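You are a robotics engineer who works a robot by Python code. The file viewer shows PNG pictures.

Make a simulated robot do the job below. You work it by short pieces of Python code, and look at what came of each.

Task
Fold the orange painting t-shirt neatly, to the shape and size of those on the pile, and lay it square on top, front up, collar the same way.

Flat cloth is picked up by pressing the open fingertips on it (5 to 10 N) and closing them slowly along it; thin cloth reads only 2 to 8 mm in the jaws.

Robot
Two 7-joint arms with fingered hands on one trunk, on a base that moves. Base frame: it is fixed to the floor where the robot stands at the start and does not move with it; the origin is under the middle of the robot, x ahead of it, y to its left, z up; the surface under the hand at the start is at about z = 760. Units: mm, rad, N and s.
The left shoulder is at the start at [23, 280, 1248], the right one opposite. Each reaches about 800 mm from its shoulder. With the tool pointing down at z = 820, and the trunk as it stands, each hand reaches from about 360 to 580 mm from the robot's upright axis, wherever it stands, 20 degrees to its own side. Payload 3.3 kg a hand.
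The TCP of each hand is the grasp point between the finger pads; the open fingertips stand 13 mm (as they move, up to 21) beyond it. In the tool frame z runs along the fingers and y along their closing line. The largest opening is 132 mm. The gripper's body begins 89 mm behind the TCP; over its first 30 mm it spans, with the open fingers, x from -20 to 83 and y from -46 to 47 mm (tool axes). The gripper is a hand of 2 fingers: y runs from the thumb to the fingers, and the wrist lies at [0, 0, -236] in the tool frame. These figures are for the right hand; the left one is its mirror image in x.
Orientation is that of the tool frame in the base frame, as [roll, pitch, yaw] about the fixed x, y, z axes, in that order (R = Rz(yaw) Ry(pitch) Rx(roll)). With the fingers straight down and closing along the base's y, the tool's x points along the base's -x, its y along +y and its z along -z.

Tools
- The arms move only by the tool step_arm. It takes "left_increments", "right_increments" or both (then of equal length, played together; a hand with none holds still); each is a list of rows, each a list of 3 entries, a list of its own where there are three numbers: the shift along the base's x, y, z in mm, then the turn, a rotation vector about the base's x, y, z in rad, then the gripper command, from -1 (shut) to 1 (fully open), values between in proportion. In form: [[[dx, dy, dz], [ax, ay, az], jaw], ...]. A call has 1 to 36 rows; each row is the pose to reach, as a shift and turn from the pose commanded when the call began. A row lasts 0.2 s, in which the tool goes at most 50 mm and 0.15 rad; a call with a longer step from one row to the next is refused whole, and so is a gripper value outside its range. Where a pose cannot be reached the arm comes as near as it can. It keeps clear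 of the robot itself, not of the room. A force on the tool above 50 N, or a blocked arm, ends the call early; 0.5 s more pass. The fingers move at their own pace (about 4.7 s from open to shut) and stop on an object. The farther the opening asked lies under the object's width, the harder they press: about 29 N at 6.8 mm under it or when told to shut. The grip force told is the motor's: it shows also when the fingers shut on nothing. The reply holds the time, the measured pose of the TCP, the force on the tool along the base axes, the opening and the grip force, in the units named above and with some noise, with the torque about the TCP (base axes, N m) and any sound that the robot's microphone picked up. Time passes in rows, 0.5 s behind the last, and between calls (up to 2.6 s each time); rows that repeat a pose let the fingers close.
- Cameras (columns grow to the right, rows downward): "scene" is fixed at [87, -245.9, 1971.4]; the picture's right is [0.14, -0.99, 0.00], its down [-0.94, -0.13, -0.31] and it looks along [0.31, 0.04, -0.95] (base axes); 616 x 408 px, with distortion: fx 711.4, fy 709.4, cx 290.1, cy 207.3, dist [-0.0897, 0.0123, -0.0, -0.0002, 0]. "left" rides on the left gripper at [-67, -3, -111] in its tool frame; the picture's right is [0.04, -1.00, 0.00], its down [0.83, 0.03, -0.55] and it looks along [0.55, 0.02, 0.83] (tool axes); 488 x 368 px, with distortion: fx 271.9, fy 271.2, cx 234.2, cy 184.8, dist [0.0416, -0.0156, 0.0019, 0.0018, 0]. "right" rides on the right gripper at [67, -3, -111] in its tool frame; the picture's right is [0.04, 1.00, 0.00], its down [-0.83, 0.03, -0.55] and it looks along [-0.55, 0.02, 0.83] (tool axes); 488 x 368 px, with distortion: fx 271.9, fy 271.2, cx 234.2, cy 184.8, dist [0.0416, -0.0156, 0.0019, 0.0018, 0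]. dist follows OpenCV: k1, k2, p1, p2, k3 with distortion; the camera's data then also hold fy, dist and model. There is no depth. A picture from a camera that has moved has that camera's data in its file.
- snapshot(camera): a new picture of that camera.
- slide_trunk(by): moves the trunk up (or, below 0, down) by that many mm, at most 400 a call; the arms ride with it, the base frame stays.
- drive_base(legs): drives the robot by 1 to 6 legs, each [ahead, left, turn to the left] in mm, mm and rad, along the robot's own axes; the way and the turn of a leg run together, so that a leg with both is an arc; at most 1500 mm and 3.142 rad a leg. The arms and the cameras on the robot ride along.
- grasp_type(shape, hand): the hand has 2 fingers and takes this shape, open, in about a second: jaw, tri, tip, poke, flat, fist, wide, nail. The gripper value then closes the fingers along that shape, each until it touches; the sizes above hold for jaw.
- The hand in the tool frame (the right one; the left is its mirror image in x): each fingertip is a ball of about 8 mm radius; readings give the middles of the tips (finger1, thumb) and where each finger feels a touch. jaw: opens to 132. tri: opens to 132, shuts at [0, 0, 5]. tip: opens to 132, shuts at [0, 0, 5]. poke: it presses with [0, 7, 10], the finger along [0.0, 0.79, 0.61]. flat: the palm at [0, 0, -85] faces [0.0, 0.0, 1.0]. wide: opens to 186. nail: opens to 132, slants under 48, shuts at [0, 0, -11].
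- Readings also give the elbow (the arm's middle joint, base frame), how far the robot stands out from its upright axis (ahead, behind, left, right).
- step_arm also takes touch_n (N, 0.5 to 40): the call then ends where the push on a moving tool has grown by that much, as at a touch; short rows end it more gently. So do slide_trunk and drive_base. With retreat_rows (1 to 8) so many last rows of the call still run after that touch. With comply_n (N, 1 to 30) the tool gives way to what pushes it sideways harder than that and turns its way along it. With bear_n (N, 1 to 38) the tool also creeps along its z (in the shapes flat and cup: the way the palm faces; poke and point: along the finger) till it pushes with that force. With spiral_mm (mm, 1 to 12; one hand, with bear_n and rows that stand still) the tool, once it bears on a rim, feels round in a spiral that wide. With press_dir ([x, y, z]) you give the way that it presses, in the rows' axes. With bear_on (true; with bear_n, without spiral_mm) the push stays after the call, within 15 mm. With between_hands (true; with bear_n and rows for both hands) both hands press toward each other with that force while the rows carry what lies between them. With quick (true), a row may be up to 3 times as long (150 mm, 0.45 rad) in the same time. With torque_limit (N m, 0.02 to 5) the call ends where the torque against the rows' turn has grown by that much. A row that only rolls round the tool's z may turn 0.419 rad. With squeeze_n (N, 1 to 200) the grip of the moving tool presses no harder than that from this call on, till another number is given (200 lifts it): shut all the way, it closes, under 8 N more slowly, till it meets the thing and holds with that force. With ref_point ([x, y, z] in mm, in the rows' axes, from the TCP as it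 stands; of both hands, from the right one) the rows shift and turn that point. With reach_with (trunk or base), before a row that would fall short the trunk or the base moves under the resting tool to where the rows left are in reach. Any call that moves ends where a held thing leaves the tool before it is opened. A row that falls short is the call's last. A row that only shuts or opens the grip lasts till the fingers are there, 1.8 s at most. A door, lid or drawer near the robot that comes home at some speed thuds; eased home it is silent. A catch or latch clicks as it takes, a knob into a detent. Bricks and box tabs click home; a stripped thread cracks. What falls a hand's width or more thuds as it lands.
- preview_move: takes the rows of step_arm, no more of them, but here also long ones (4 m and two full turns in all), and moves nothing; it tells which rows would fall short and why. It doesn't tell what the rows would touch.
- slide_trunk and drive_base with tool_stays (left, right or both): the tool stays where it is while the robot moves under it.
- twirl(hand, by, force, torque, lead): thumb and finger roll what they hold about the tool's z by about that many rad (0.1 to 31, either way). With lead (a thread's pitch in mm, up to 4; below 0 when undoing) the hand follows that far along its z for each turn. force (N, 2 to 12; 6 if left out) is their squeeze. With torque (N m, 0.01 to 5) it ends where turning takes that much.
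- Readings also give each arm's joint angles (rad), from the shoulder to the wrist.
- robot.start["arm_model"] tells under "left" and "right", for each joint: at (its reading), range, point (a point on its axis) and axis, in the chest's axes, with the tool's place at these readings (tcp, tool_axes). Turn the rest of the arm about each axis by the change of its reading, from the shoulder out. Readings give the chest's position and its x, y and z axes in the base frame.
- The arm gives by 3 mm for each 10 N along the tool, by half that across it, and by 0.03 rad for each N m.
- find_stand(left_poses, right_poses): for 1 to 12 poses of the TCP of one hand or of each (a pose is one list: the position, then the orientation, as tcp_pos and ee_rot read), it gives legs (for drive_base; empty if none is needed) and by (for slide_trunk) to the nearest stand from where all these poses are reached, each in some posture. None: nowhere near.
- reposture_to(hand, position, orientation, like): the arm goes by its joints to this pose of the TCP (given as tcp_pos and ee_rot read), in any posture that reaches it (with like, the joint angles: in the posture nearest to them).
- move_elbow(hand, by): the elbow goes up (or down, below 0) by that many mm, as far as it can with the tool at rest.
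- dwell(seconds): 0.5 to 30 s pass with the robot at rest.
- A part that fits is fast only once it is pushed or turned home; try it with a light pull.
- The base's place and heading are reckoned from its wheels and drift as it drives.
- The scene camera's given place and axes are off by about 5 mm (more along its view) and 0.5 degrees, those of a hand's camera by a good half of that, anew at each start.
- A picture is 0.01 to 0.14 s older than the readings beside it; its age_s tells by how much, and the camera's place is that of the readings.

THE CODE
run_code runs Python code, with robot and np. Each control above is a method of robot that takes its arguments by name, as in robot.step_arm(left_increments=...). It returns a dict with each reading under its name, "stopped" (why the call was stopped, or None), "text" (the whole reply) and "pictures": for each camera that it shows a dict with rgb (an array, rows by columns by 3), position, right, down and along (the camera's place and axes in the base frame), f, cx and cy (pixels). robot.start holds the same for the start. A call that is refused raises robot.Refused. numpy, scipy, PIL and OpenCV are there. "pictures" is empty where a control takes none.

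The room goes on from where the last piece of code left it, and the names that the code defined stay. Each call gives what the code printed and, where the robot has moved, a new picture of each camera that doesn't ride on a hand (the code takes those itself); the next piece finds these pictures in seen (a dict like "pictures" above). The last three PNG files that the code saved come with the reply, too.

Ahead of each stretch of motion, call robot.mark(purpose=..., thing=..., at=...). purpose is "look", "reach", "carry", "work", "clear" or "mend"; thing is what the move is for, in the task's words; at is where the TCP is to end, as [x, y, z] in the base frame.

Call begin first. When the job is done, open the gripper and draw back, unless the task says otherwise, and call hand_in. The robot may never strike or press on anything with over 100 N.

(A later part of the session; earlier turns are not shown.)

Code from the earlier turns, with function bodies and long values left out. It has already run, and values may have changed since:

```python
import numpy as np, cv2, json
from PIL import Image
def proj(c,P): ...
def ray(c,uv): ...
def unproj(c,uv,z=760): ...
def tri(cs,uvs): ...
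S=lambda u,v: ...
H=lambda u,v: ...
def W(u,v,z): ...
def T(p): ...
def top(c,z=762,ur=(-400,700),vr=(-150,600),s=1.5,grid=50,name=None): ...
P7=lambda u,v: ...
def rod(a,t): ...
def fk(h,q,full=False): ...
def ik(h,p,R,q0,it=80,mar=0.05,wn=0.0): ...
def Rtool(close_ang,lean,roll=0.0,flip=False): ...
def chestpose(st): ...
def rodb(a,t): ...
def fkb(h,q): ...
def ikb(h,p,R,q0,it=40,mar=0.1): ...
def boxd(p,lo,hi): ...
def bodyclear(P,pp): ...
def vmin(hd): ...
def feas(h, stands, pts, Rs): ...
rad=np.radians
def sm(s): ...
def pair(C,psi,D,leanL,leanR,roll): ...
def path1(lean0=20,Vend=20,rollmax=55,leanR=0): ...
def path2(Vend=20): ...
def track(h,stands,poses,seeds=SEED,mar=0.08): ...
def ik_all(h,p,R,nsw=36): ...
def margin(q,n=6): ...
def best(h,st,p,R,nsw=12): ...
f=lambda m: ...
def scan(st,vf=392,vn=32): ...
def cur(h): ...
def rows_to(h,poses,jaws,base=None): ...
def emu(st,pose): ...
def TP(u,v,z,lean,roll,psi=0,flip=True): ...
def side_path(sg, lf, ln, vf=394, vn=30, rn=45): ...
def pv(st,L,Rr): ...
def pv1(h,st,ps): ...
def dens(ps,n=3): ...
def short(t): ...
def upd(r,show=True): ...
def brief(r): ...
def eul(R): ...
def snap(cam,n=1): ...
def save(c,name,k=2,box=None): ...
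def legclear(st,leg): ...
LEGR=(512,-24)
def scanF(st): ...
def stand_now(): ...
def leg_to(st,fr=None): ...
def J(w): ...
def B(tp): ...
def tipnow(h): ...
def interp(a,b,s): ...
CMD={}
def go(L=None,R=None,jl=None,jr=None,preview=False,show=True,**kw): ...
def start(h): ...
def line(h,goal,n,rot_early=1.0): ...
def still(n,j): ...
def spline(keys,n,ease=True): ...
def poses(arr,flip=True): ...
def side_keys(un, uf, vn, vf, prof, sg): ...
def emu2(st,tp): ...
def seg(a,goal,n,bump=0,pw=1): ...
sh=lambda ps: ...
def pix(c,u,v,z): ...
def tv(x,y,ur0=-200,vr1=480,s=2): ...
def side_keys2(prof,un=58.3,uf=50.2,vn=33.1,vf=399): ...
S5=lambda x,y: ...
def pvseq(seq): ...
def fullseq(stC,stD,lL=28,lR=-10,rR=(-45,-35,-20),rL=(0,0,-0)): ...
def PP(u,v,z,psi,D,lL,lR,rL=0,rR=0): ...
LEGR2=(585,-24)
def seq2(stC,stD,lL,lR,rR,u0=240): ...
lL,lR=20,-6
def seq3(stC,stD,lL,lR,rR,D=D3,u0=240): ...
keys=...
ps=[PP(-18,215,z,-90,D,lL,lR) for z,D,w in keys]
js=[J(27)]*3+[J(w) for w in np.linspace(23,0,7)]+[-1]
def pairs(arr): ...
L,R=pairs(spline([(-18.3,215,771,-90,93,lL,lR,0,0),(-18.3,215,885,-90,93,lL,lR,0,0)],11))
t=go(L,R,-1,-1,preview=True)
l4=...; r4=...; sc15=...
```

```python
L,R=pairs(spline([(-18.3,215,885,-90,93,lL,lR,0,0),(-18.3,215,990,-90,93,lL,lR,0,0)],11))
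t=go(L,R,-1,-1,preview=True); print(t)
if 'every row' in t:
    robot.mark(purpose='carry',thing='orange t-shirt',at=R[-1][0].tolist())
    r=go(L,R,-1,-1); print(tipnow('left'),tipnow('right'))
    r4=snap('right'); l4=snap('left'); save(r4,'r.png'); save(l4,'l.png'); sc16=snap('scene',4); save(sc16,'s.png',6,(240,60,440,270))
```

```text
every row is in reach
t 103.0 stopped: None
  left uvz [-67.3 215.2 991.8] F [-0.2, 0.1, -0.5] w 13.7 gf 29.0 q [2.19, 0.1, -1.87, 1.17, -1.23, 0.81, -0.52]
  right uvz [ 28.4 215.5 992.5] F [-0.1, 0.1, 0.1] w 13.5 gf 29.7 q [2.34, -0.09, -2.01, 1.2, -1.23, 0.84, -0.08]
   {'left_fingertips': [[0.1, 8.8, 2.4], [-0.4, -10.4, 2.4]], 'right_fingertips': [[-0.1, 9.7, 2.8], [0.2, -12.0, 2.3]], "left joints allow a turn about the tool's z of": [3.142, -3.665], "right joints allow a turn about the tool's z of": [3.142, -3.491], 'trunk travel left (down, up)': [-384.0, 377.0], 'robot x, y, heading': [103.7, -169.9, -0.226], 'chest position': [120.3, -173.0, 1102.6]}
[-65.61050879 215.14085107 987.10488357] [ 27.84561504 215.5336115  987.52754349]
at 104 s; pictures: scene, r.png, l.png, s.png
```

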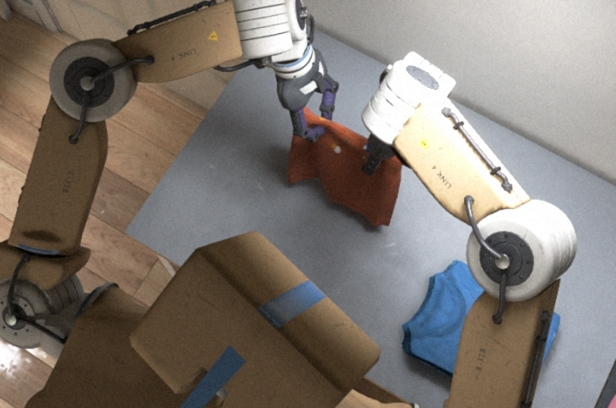

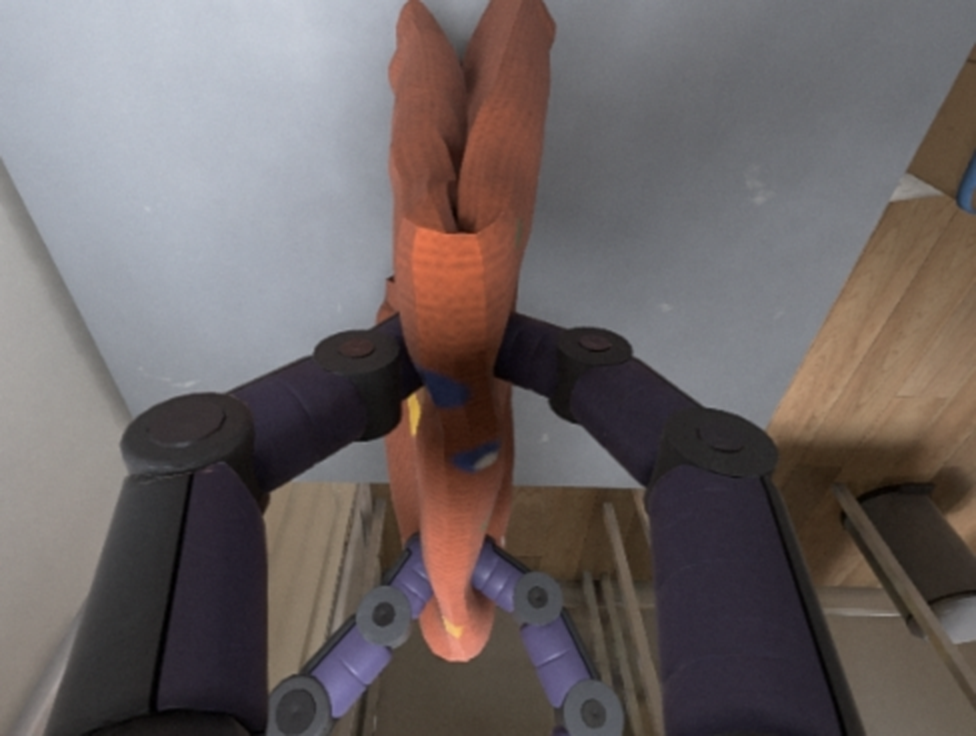

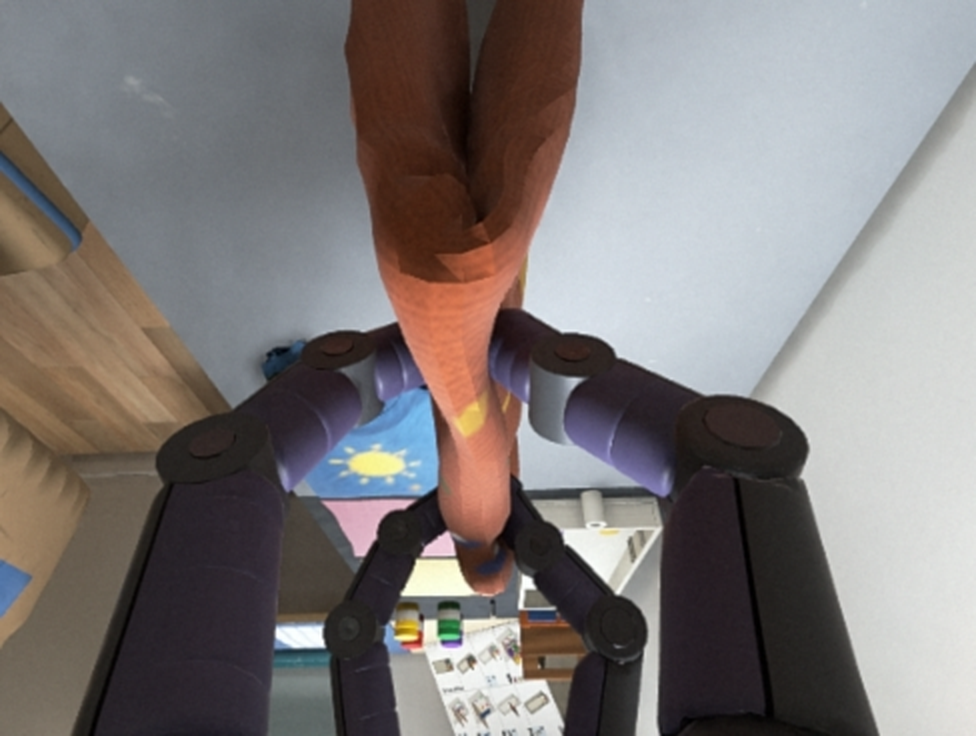

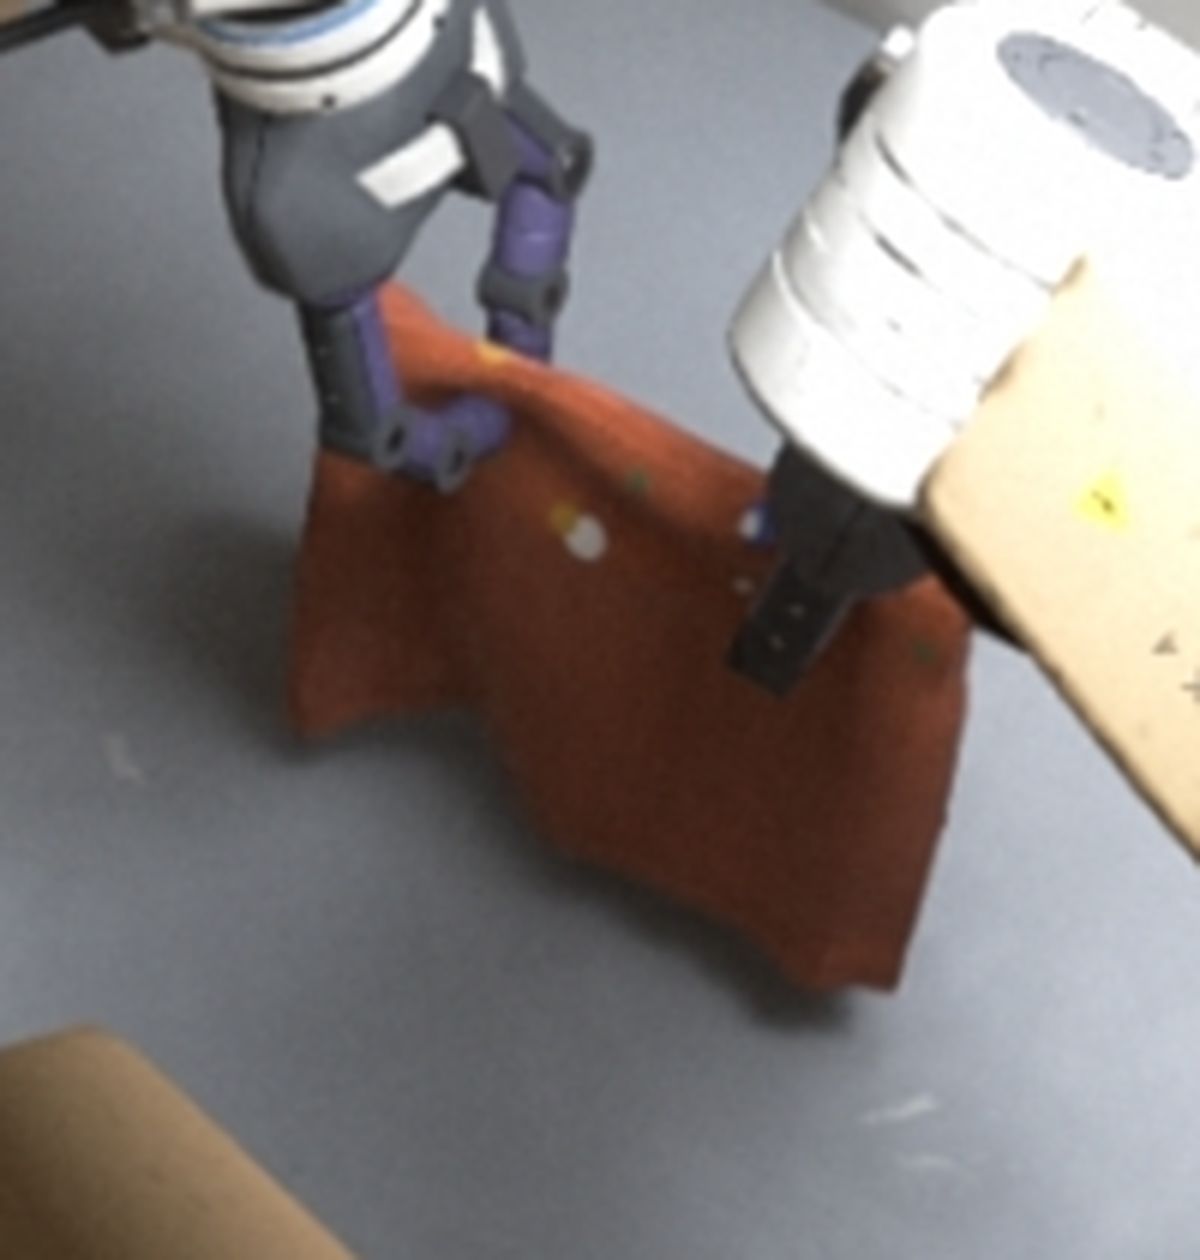

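```python
S6=lambda x,y:(240+(x+.5)/6-.5,60+(y+.5)/6-.5)
hem=[(305,745),(290,680),(400,715),(470,700),(560,845),(700,910),(820,985),(895,990)]
for z in(795,810,825): print(z,T(unproj(sc16,[S6(*p) for p in hem],z))[:,:2].round().tolist())
print('ridge ends',T(unproj(sc16,[S6(385,285),S6(970,620)],1015))[:,:2].round().tolist())
for z in(795,810,825): print('rcam',z,T(unproj(r4,[H(413,0),H(520,0),H(555,25),H(390,70),H(387,280)],z))[:,:2].round().tolist())
print('lcam top edge',T(unproj(l4,[H(350,0),H(468,0),H(492,0),H(580,0)],880))[:,:2].round().tolist(),T(l4['position']))
Image.fromarray(sc16['rgb'][100:240,275:415]).resize((1120,1120),Image.BICUBIC).point(lambda x:min(255,255*(x/170)**.8)).save('s.png')
Image.fromarray(r4['rgb'][0:200,170:310]).resize((840,1200),Image.BICUBIC).point(lambda x:min(255,255*(x/200)**.8)).save('r.png')
```

```text
795 [[-89.0, 169.0], [-103.0, 184.0], [-70.0, 191.0], [-54.0, 206.0], [-9.0, 180.0], [36.0, 184.0], [77.0, 181.0], [96.0, 191.0]]
810 [[-86.0, 164.0], [-100.0, 179.0], [-67.0, 186.0], [-52.0, 201.0], [-7.0, 175.0], [37.0, 179.0], [77.0, 177.0], [96.0, 186.0]]
825 [[-83.0, 159.0], [-97.0, 174.0], [-65.0, 181.0], [-50.0, 195.0], [-6.0, 170.0], [38.0, 174.0], [78.0, 172.0], [97.0, 181.0]]
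ridge ends [[-93.0, 214.0], [74.0, 209.0]]
rcam 795 [[76.0, 245.0], [77.0, 196.0], [69.0, 179.0], [47.0, 257.0], [-71.0, 265.0]]
rcam 810 [[77.0, 243.0], [79.0, 197.0], [70.0, 181.0], [50.0, 255.0], [-62.0, 262.0]]
rcam 825 [[79.0, 242.0], [80.0, 198.0], [72.0, 183.0], [53.0, 253.0], [-53.0, 260.0]]
lcam top edge [[-101.0, 181.0], [-99.0, 217.0], [-99.0, 225.0], [-98.0, 252.0]] [-168.03918642  218.4271774  1072.8       ]
at 104 s; pictures: s.png, r.png
```

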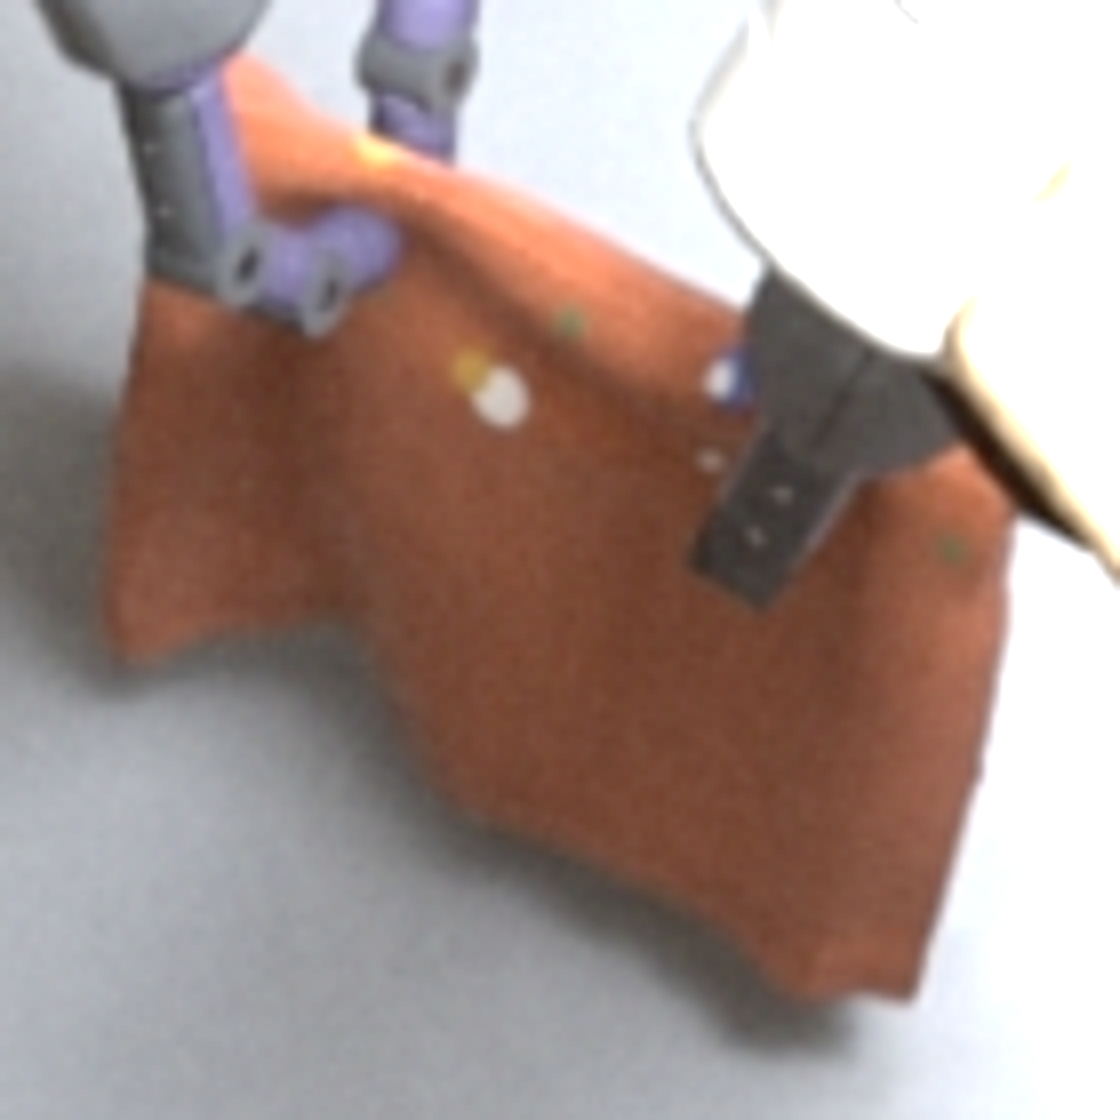

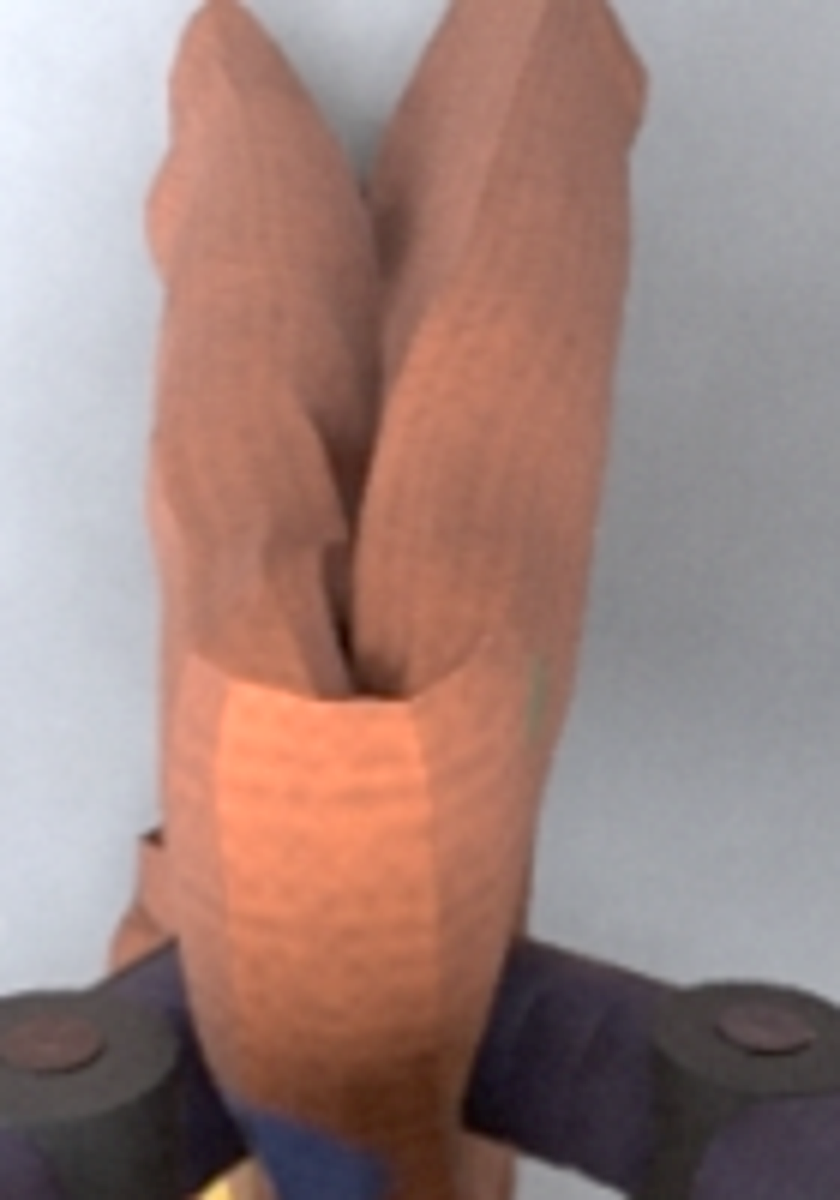

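```python
here=stand_now()
def seq4(stD,rR,rL):
    return [(here,PP(-30,215,988,-45,93,lL,lR,rL[0]/2,rR[0]/2)),(stD,PP(232,108,988,0,93,lL,lR,rL[0],rR[0])),(stD,PP(240,100,975,0,93,lL,lR,rL[0],rR[0])),(stD,PP(302,102,915,0,93,lL,lR,rL[1],rR[1])),(stD,PP(392,100,836,0,93,lL,lR,rL[2],rR[2])),(stD,PP(420,100,850,0,93,lL,lR,rL[2]+8,rR[2]))]
for uD,hD in((460,20),(480,20),(500,20),(500,25),(520,25),(540,30)):
    v=-235
    while min(legclear((uD,v,rad(hD),0),l) for l in(LEGR,LEGR2))<22: v-=5
    print(uD,v,hD,*[pvseq(seq4((uD,v,rad(hD),here[3]),rR,rL))+' ;' for rR,rL in(((-25,-20,-12),(-15,-10,0)),((-32,-25,-15),(-22,-15,-5)),((-40,-30,-20),(-28,-20,-10)))])
```

```text
460 -345 20 left[5|the arm would meet|47.0] / right[2|the arm would meet|20.0] ; left[4, 5, 6|the arm would meet|86.0] ; left[2, 3, 4, 5, 6|the arm would meet|10.0] ;
480 -345 20 right[2, 3|the arm would meet|49.0] ; left[5|the arm would meet|88.0] ; left[2, 3, 4, 5, 6|the arm would meet|7.0] ;
500 -350 20 right[2, 3, 4|the arm would meet|77.0] ; left[5|the arm would meet|19.0] / right[2|the arm would meet|26.0] ; left[3, 4, 5, 6|the arm would meet|9.0] ;
500 -355 25 left[5|the arm would meet|19.0] / right[2|the arm would meet|30.0] ; left[2, 3, 4, 5, 6|the arm would meet|3.0] ; left[2, 3, 4, 5, 6|the arm would meet|15.0] ;
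520 -355 25 right[2, 3|the arm would meet|60.0] ; left[5|the arm would meet|59.0] ; left[2, 3, 4, 5, 6|the arm would meet|13.0] ;
540 -360 30 right[2, 3|the arm would meet|38.0] ; left[2, 3, 4, 5, 6|the arm would meet|9.0] ; left[2, 3, 4, 5, 6|the arm would meet|26.0] ;
at 109 s; pictures: scene
```

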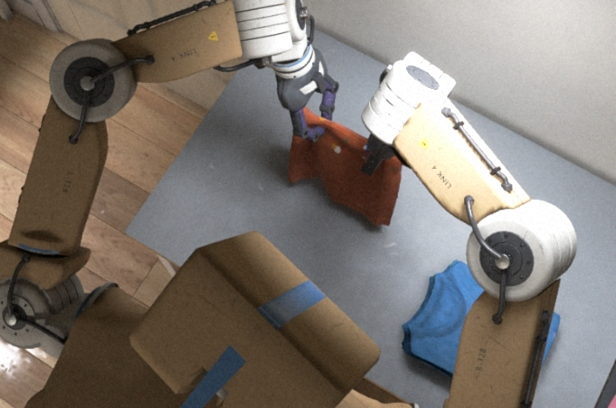

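```python
for st in((480,-345,rad(20),here[3]),(490,-348,rad(20),here[3]),(500,-350,rad(20),here[3]),(470,-345,rad(15),here[3])):
    print(np.round(st,2),pvseq(seq4(st,(-36,-26,-12),(-16,-8,0))))
stD=(490,-348,rad(20),here[3])
g=PP(240,100,990,0,93,lL,lR,-16,-36); gL,gR=emu2(stD,g[0]),emu2(stD,g[1])
tl=T(gL[0]+5*gL[1][:,2]); tr=T(gR[0]+5*gR[1][:,2]); c=(tl+tr)/2; psi1=np.degrees(np.arctan2(-(tr-tl)[0],(tr-tl)[1])); print(c,psi1)
L,R=pairs(spline([(-18.3,215,990,-90,93,lL,lR,0,0),(c[0],c[1],990,psi1,93,lL,lR,-16,-36)],20))
t=go(L,R,-1,-1,preview=True); print(t, np.linalg.norm(L[-1][0]-gL[0]))
```

```text
[ 4.800e+02 -3.450e+02  3.500e-01 -1.446e+02] everyok
[ 4.900e+02 -3.480e+02  3.500e-01 -1.446e+02] everyok
[ 5.000e+02 -3.500e+02  3.500e-01 -1.446e+02] everyok
[ 4.700e+02 -3.450e+02  2.600e-01 -1.446e+02] right[2|the arm would meet|8.0]
[-111.34247601  266.60061493  990.        ] -10.048846169956619
every row is in reach 2.842170943040401e-14
at 112 s; pictures: scene
```

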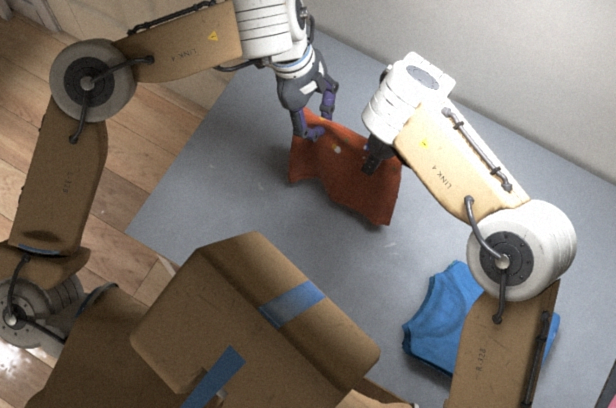

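```python
robot.mark(purpose='carry',thing='orange t-shirt',at=W(385,147,843).tolist())
r=go(L,R,-1,-1)
if not r['stopped']:
    stD1=(stD[0]-108,stD[1],stD[2],stD[3])
    r=upd(robot.drive_base(legs=[leg_to(stD1)])); CMD.clear(); print(np.round(stand_now(),3),tipnow('left'),tipnow('right'))
    r17=snap('right'); l17=snap('left'); sc17=snap('scene',3); save(r17,'r.png'); save(l17,'l.png'); save(sc17,'s.png',4,(300,130,616,408))
```

```text
t 117.0 stopped: None
  left uvz [-118.3  218.4  991.8] F [-0.3, 0.0, -0.4] w 13.7 gf 29.2 q [2.45, -0.06, -2.01, 1.6, -1.25, 0.39, 1.28]
  right uvz [-100.1  312.5  991.5] F [0.8, 0.1, -0.4] w 13.1 gf 29.3 q [2.09, -0.14, -2.21, 0.79, -0.42, 0.9, -1.14]
   {'left_fingertips': [[0.2, 7.7, 1.4], [0.1, -11.5, 2.3]], 'right_fingertips': [[0.0, 7.8, 1.9], [0.3, -11.1, 2.5]], "left joints allow a turn about the tool's z of": [4.538, -1.745], "right joints allow a turn about the tool's z of": [1.396, -2.269], 'trunk travel left (down, up)': [-384.0, 377.0], 'robot x, y, heading': [103.7, -169.9, -0.226], 'chest position': [120.4, -173.3, 1101.7]}
t 119.8 stopped: None
  left uvz [132.5  47.1 992. ] F [0.0, 0.2, -0.4] w 13.7 gf 29.0 q [2.45, -0.06, -2.01, 1.6, -1.25, 0.39, 1.28]
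  right uvz [133.9 142.6 991.5] F [0.8, -0.1, -0.4] w 12.7 gf 29.3 q [2.09, -0.14, -2.21, 0.8, -0.42, 0.9, -1.14]
   {'left_fingertips': [[0.2, 7.7, 1.4], [0.1, -11.5, 2.3]], 'right_fingertips': [[0.0, 7.8, 1.9], [0.3, -11.1, 2.5]], 'trunk travel left (down, up)': [-384.0, 377.0], 'robot x, y, heading': [-150.9, -418.0, -0.056], 'chest position': [-128.9, -416.7, 1101.7]}
[ 3.84269e+02 -3.56141e+02  3.44000e-01 -1.45500e+02] [131.15423634  48.73902449 987.48717553] [130.89813037 142.19935234 987.48720899]
at 120 s; pictures: scene, r.png, l.png, s.png
```

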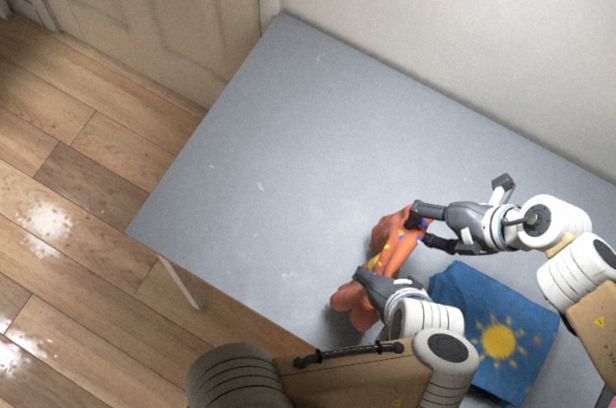

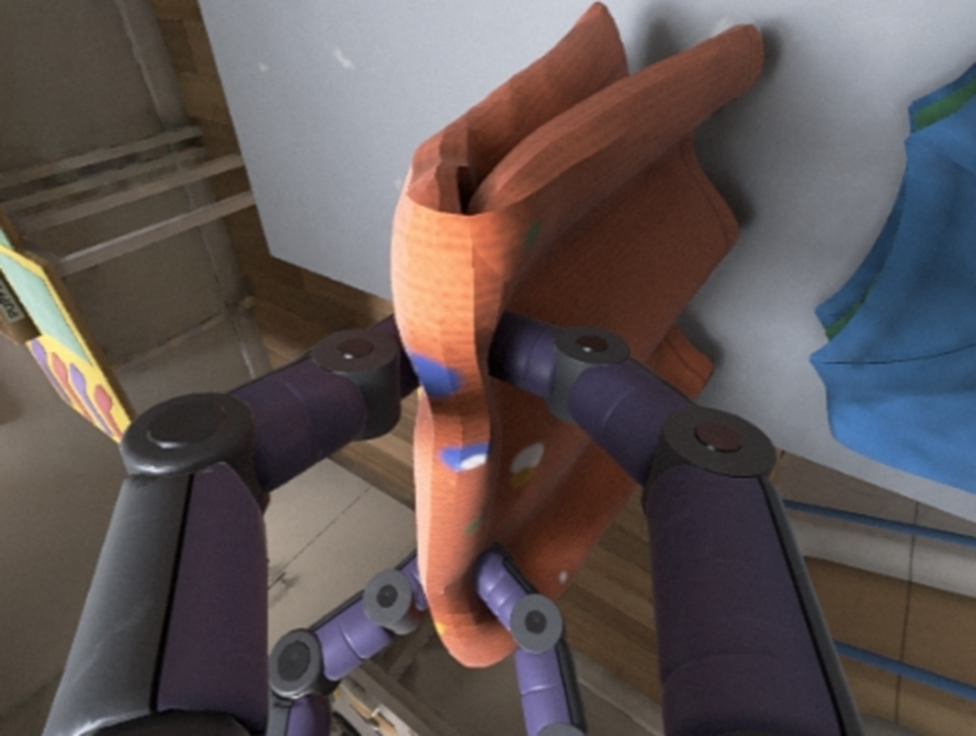

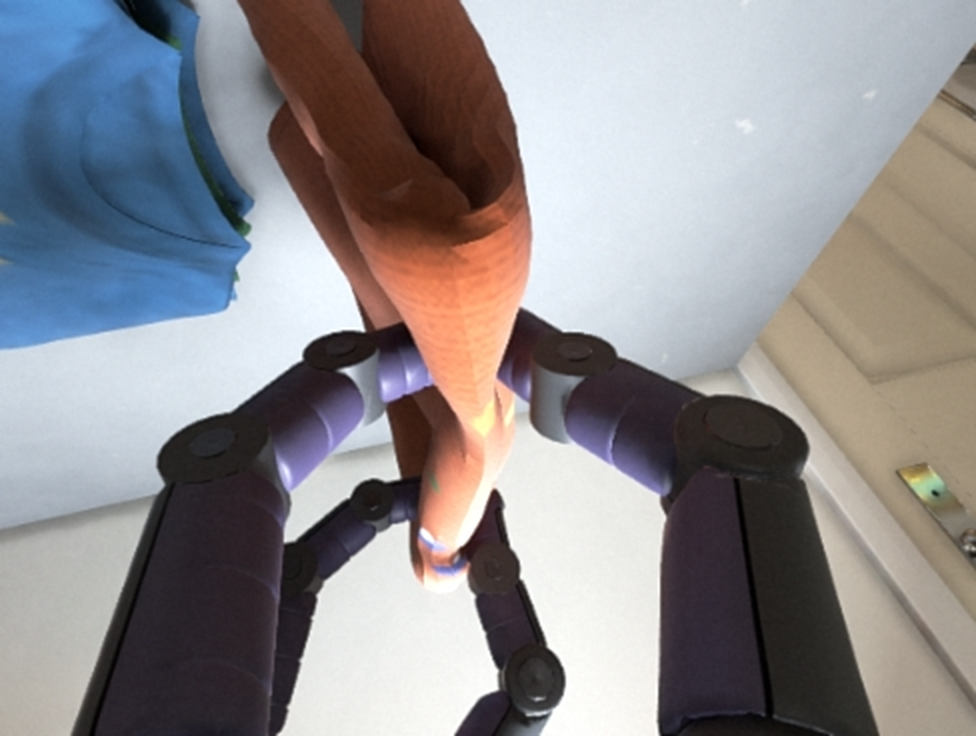

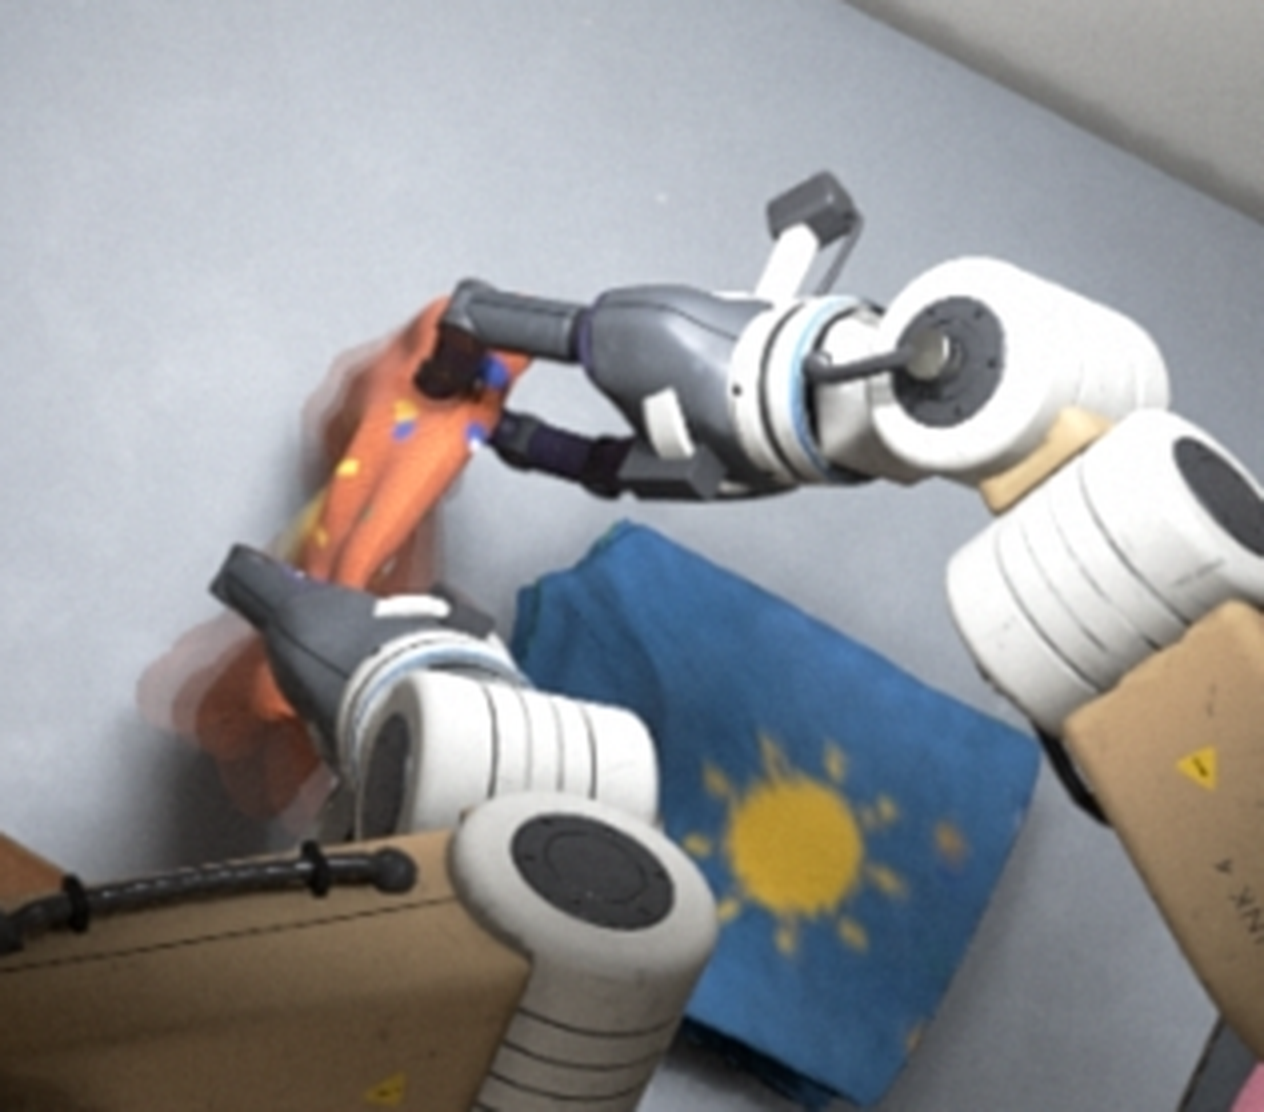

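```python
for k,(a,b) in {'far collar tip':((250,245),(905,143)),'far shoulder':((228,308),(975,110)),}.items():
    p,e=tri([l17,r17],[H(*a),H(*b)]); print(k,T(p).round(1),np.round(e,1))
r18=snap('right'); l18=snap('left'); sc18=snap('scene')
a=top(l18,812,ur=(50,400),vr=(-50,260),s=2.2,grid=25); b=top(r18,812,ur=(50,400),vr=(-50,260),s=2.2,grid=25); Image.fromarray(np.hstack([a,b])).save('t.png')
save(sc18,'s.png',5,(300,170,520,370)); save(r18,'r.png')
```

```text
far collar tip [199.9 154.2 810.2] [0.8 0.8]
far shoulder [214.9 172.1 838.1] [3. 3.]
at 123 s; pictures: t.png, s.png, r.png
```

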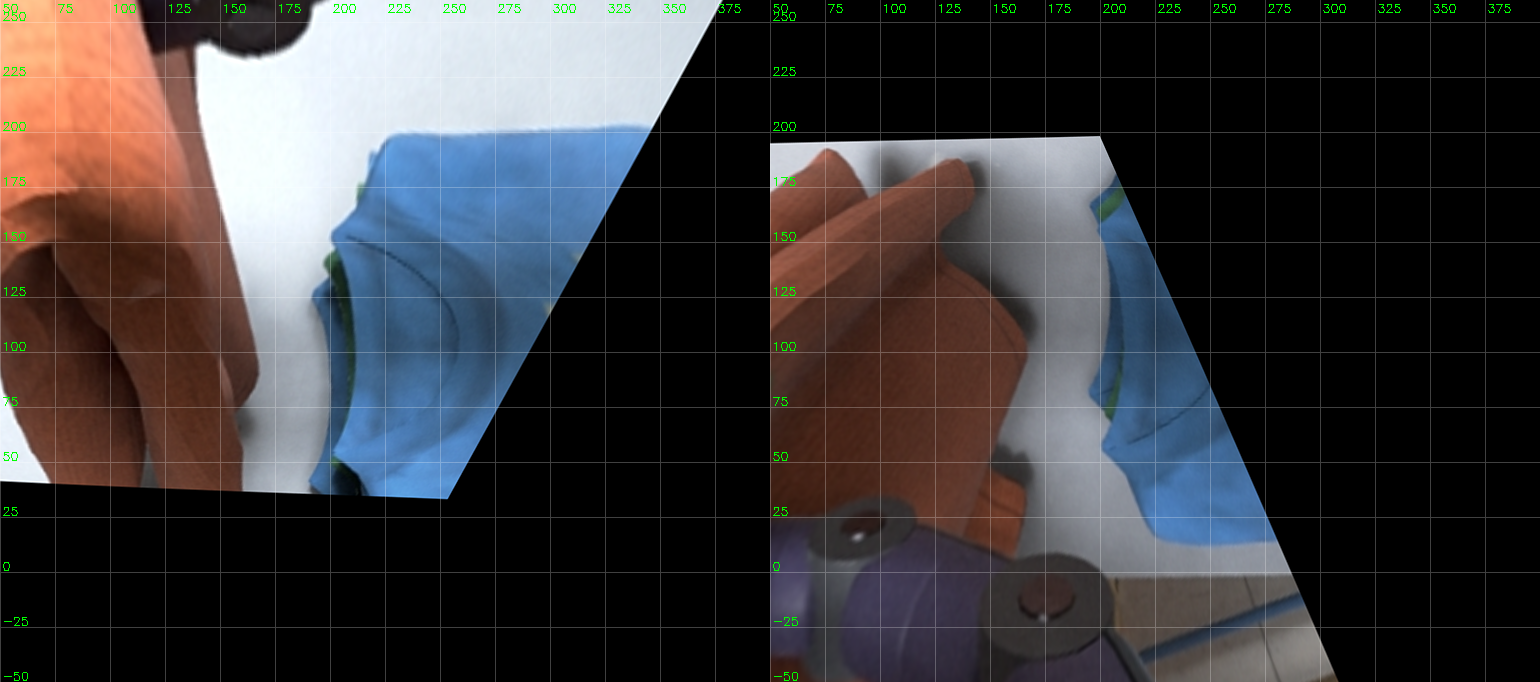

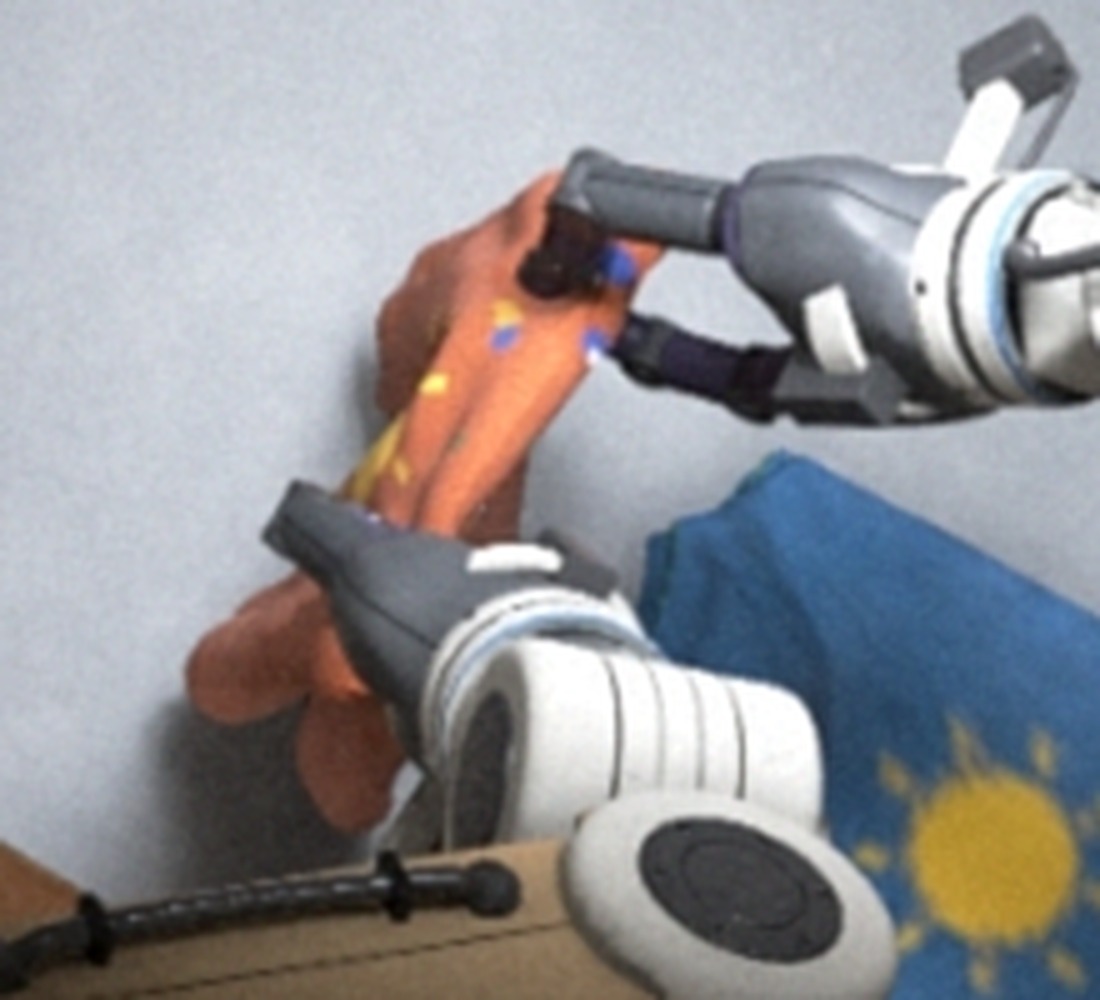

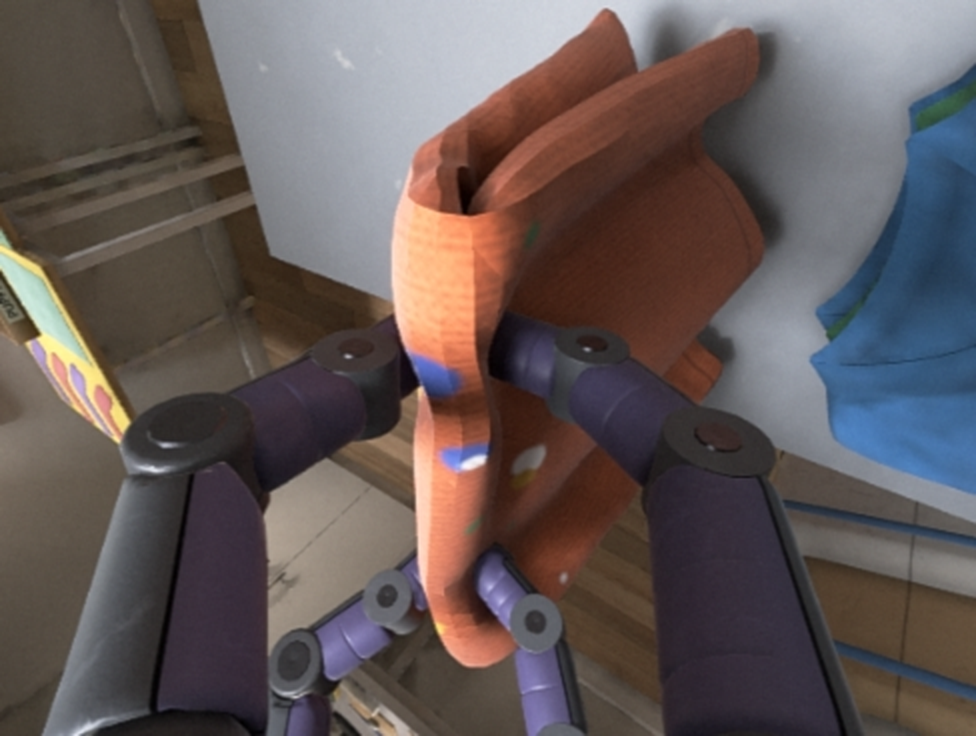

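```python
print('near ends (scene)',T(unproj(sc18,[(300+225/5,170+722/5),(300+345/5,170+828/5),(300+378/5,170+330/5)],812)).round().tolist())
print('pile in scene',T(unproj(sc18,[(300+655/5,170+537/5),(300+785/5,170+452/5)],812)).round().tolist())
L,R=pairs(spline([(131,95.5,989,0,93,lL,lR,-16,-36),(133,103,973,0.8,93,lL,lR,-16,-36)],5))
t=go(L,R,-1,-1,preview=True); print(t)
if 'every row' in t:
    robot.mark(purpose='carry',thing='orange t-shirt',at=W(385,152,843).tolist())
    r=go(L,R,-1,-1)
    s0=stand_now(); r=upd(robot.drive_base(legs=[leg_to((s0[0]+105,s0[1]+3,s0[2],0))])); CMD.clear(); print(np.round(stand_now(),3),tipnow('left'),tipnow('right'))
    r19=snap('right'); l19=snap('left'); sc19=snap('scene'); save(r19,'r.png'); save(l19,'l.png'); save(sc19,'s.png',4,(340,160,616,408))
```

```text
near ends (scene) [[108.0, 13.0, 812.0], [159.0, 3.0, 812.0], [87.0, 156.0, 812.0]]
pile in scene [[201.0, 140.0, 812.0], [226.0, 189.0, 812.0]]
every row is in reach
t 128.1 stopped: None
  left uvz [134.5  55.  977.6] F [0.0, 0.0, -0.3] w 13.7 gf 29.1 q [2.45, -0.11, -2.08, 1.58, -1.18, 0.41, 1.31]
  right uvz [135.7 149.9 976.5] F [0.7, -0.1, 0.0] w 12.7 gf 29.1 q [2.05, -0.15, -2.24, 0.75, -0.39, 0.92, -1.17]
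   {'left_fingertips': [[0.2, 7.7, 1.4], [0.1, -11.5, 2.3]], 'right_fingertips': [[0.0, 7.8, 1.9], [0.3, -11.1, 2.5]], "left joints allow a turn about the tool's z of": [4.538, -1.745], "right joints allow a turn about the tool's z of": [1.396, -2.269], 'trunk travel left (down, up)': [-384.0, 377.0], 'robot x, y, heading': [-150.7, -417.7, -0.056], 'chest position': [-128.3, -416.4, 1101.3]}
t 129.8 stopped: None
  left uvz [243.4  58.6 978. ] F [-0.1, -0.2, -0.5] w 13.7 gf 28.9 q [2.45, -0.11, -2.08, 1.58, -1.18, 0.41, 1.31]
  right uvz [244.6 152.9 977.4] F [0.7, 0.2, -0.3] w 12.7 gf 29.2 q [2.06, -0.14, -2.23, 0.76, -0.4, 0.92, -1.17]
   {'left_fingertips': [[0.2, 7.7, 1.4], [0.1, -11.5, 2.3]], 'right_fingertips': [[0.0, 7.8, 1.9], [0.3, -11.1, 2.5]], 'trunk travel left (down, up)': [-383.0, 378.0], 'robot x, y, heading': [-181.8, -514.3, -0.057], 'chest position': [-167.2, -518.2, 1101.3]}
[ 4.85003e+02 -3.47133e+02  3.43000e-01 -1.45900e+02] [241.96819104  60.23586076 973.48027016] [241.63761159 152.45075766 973.37799442]
at 130 s; pictures: scene, r.png, l.png, s.png
```

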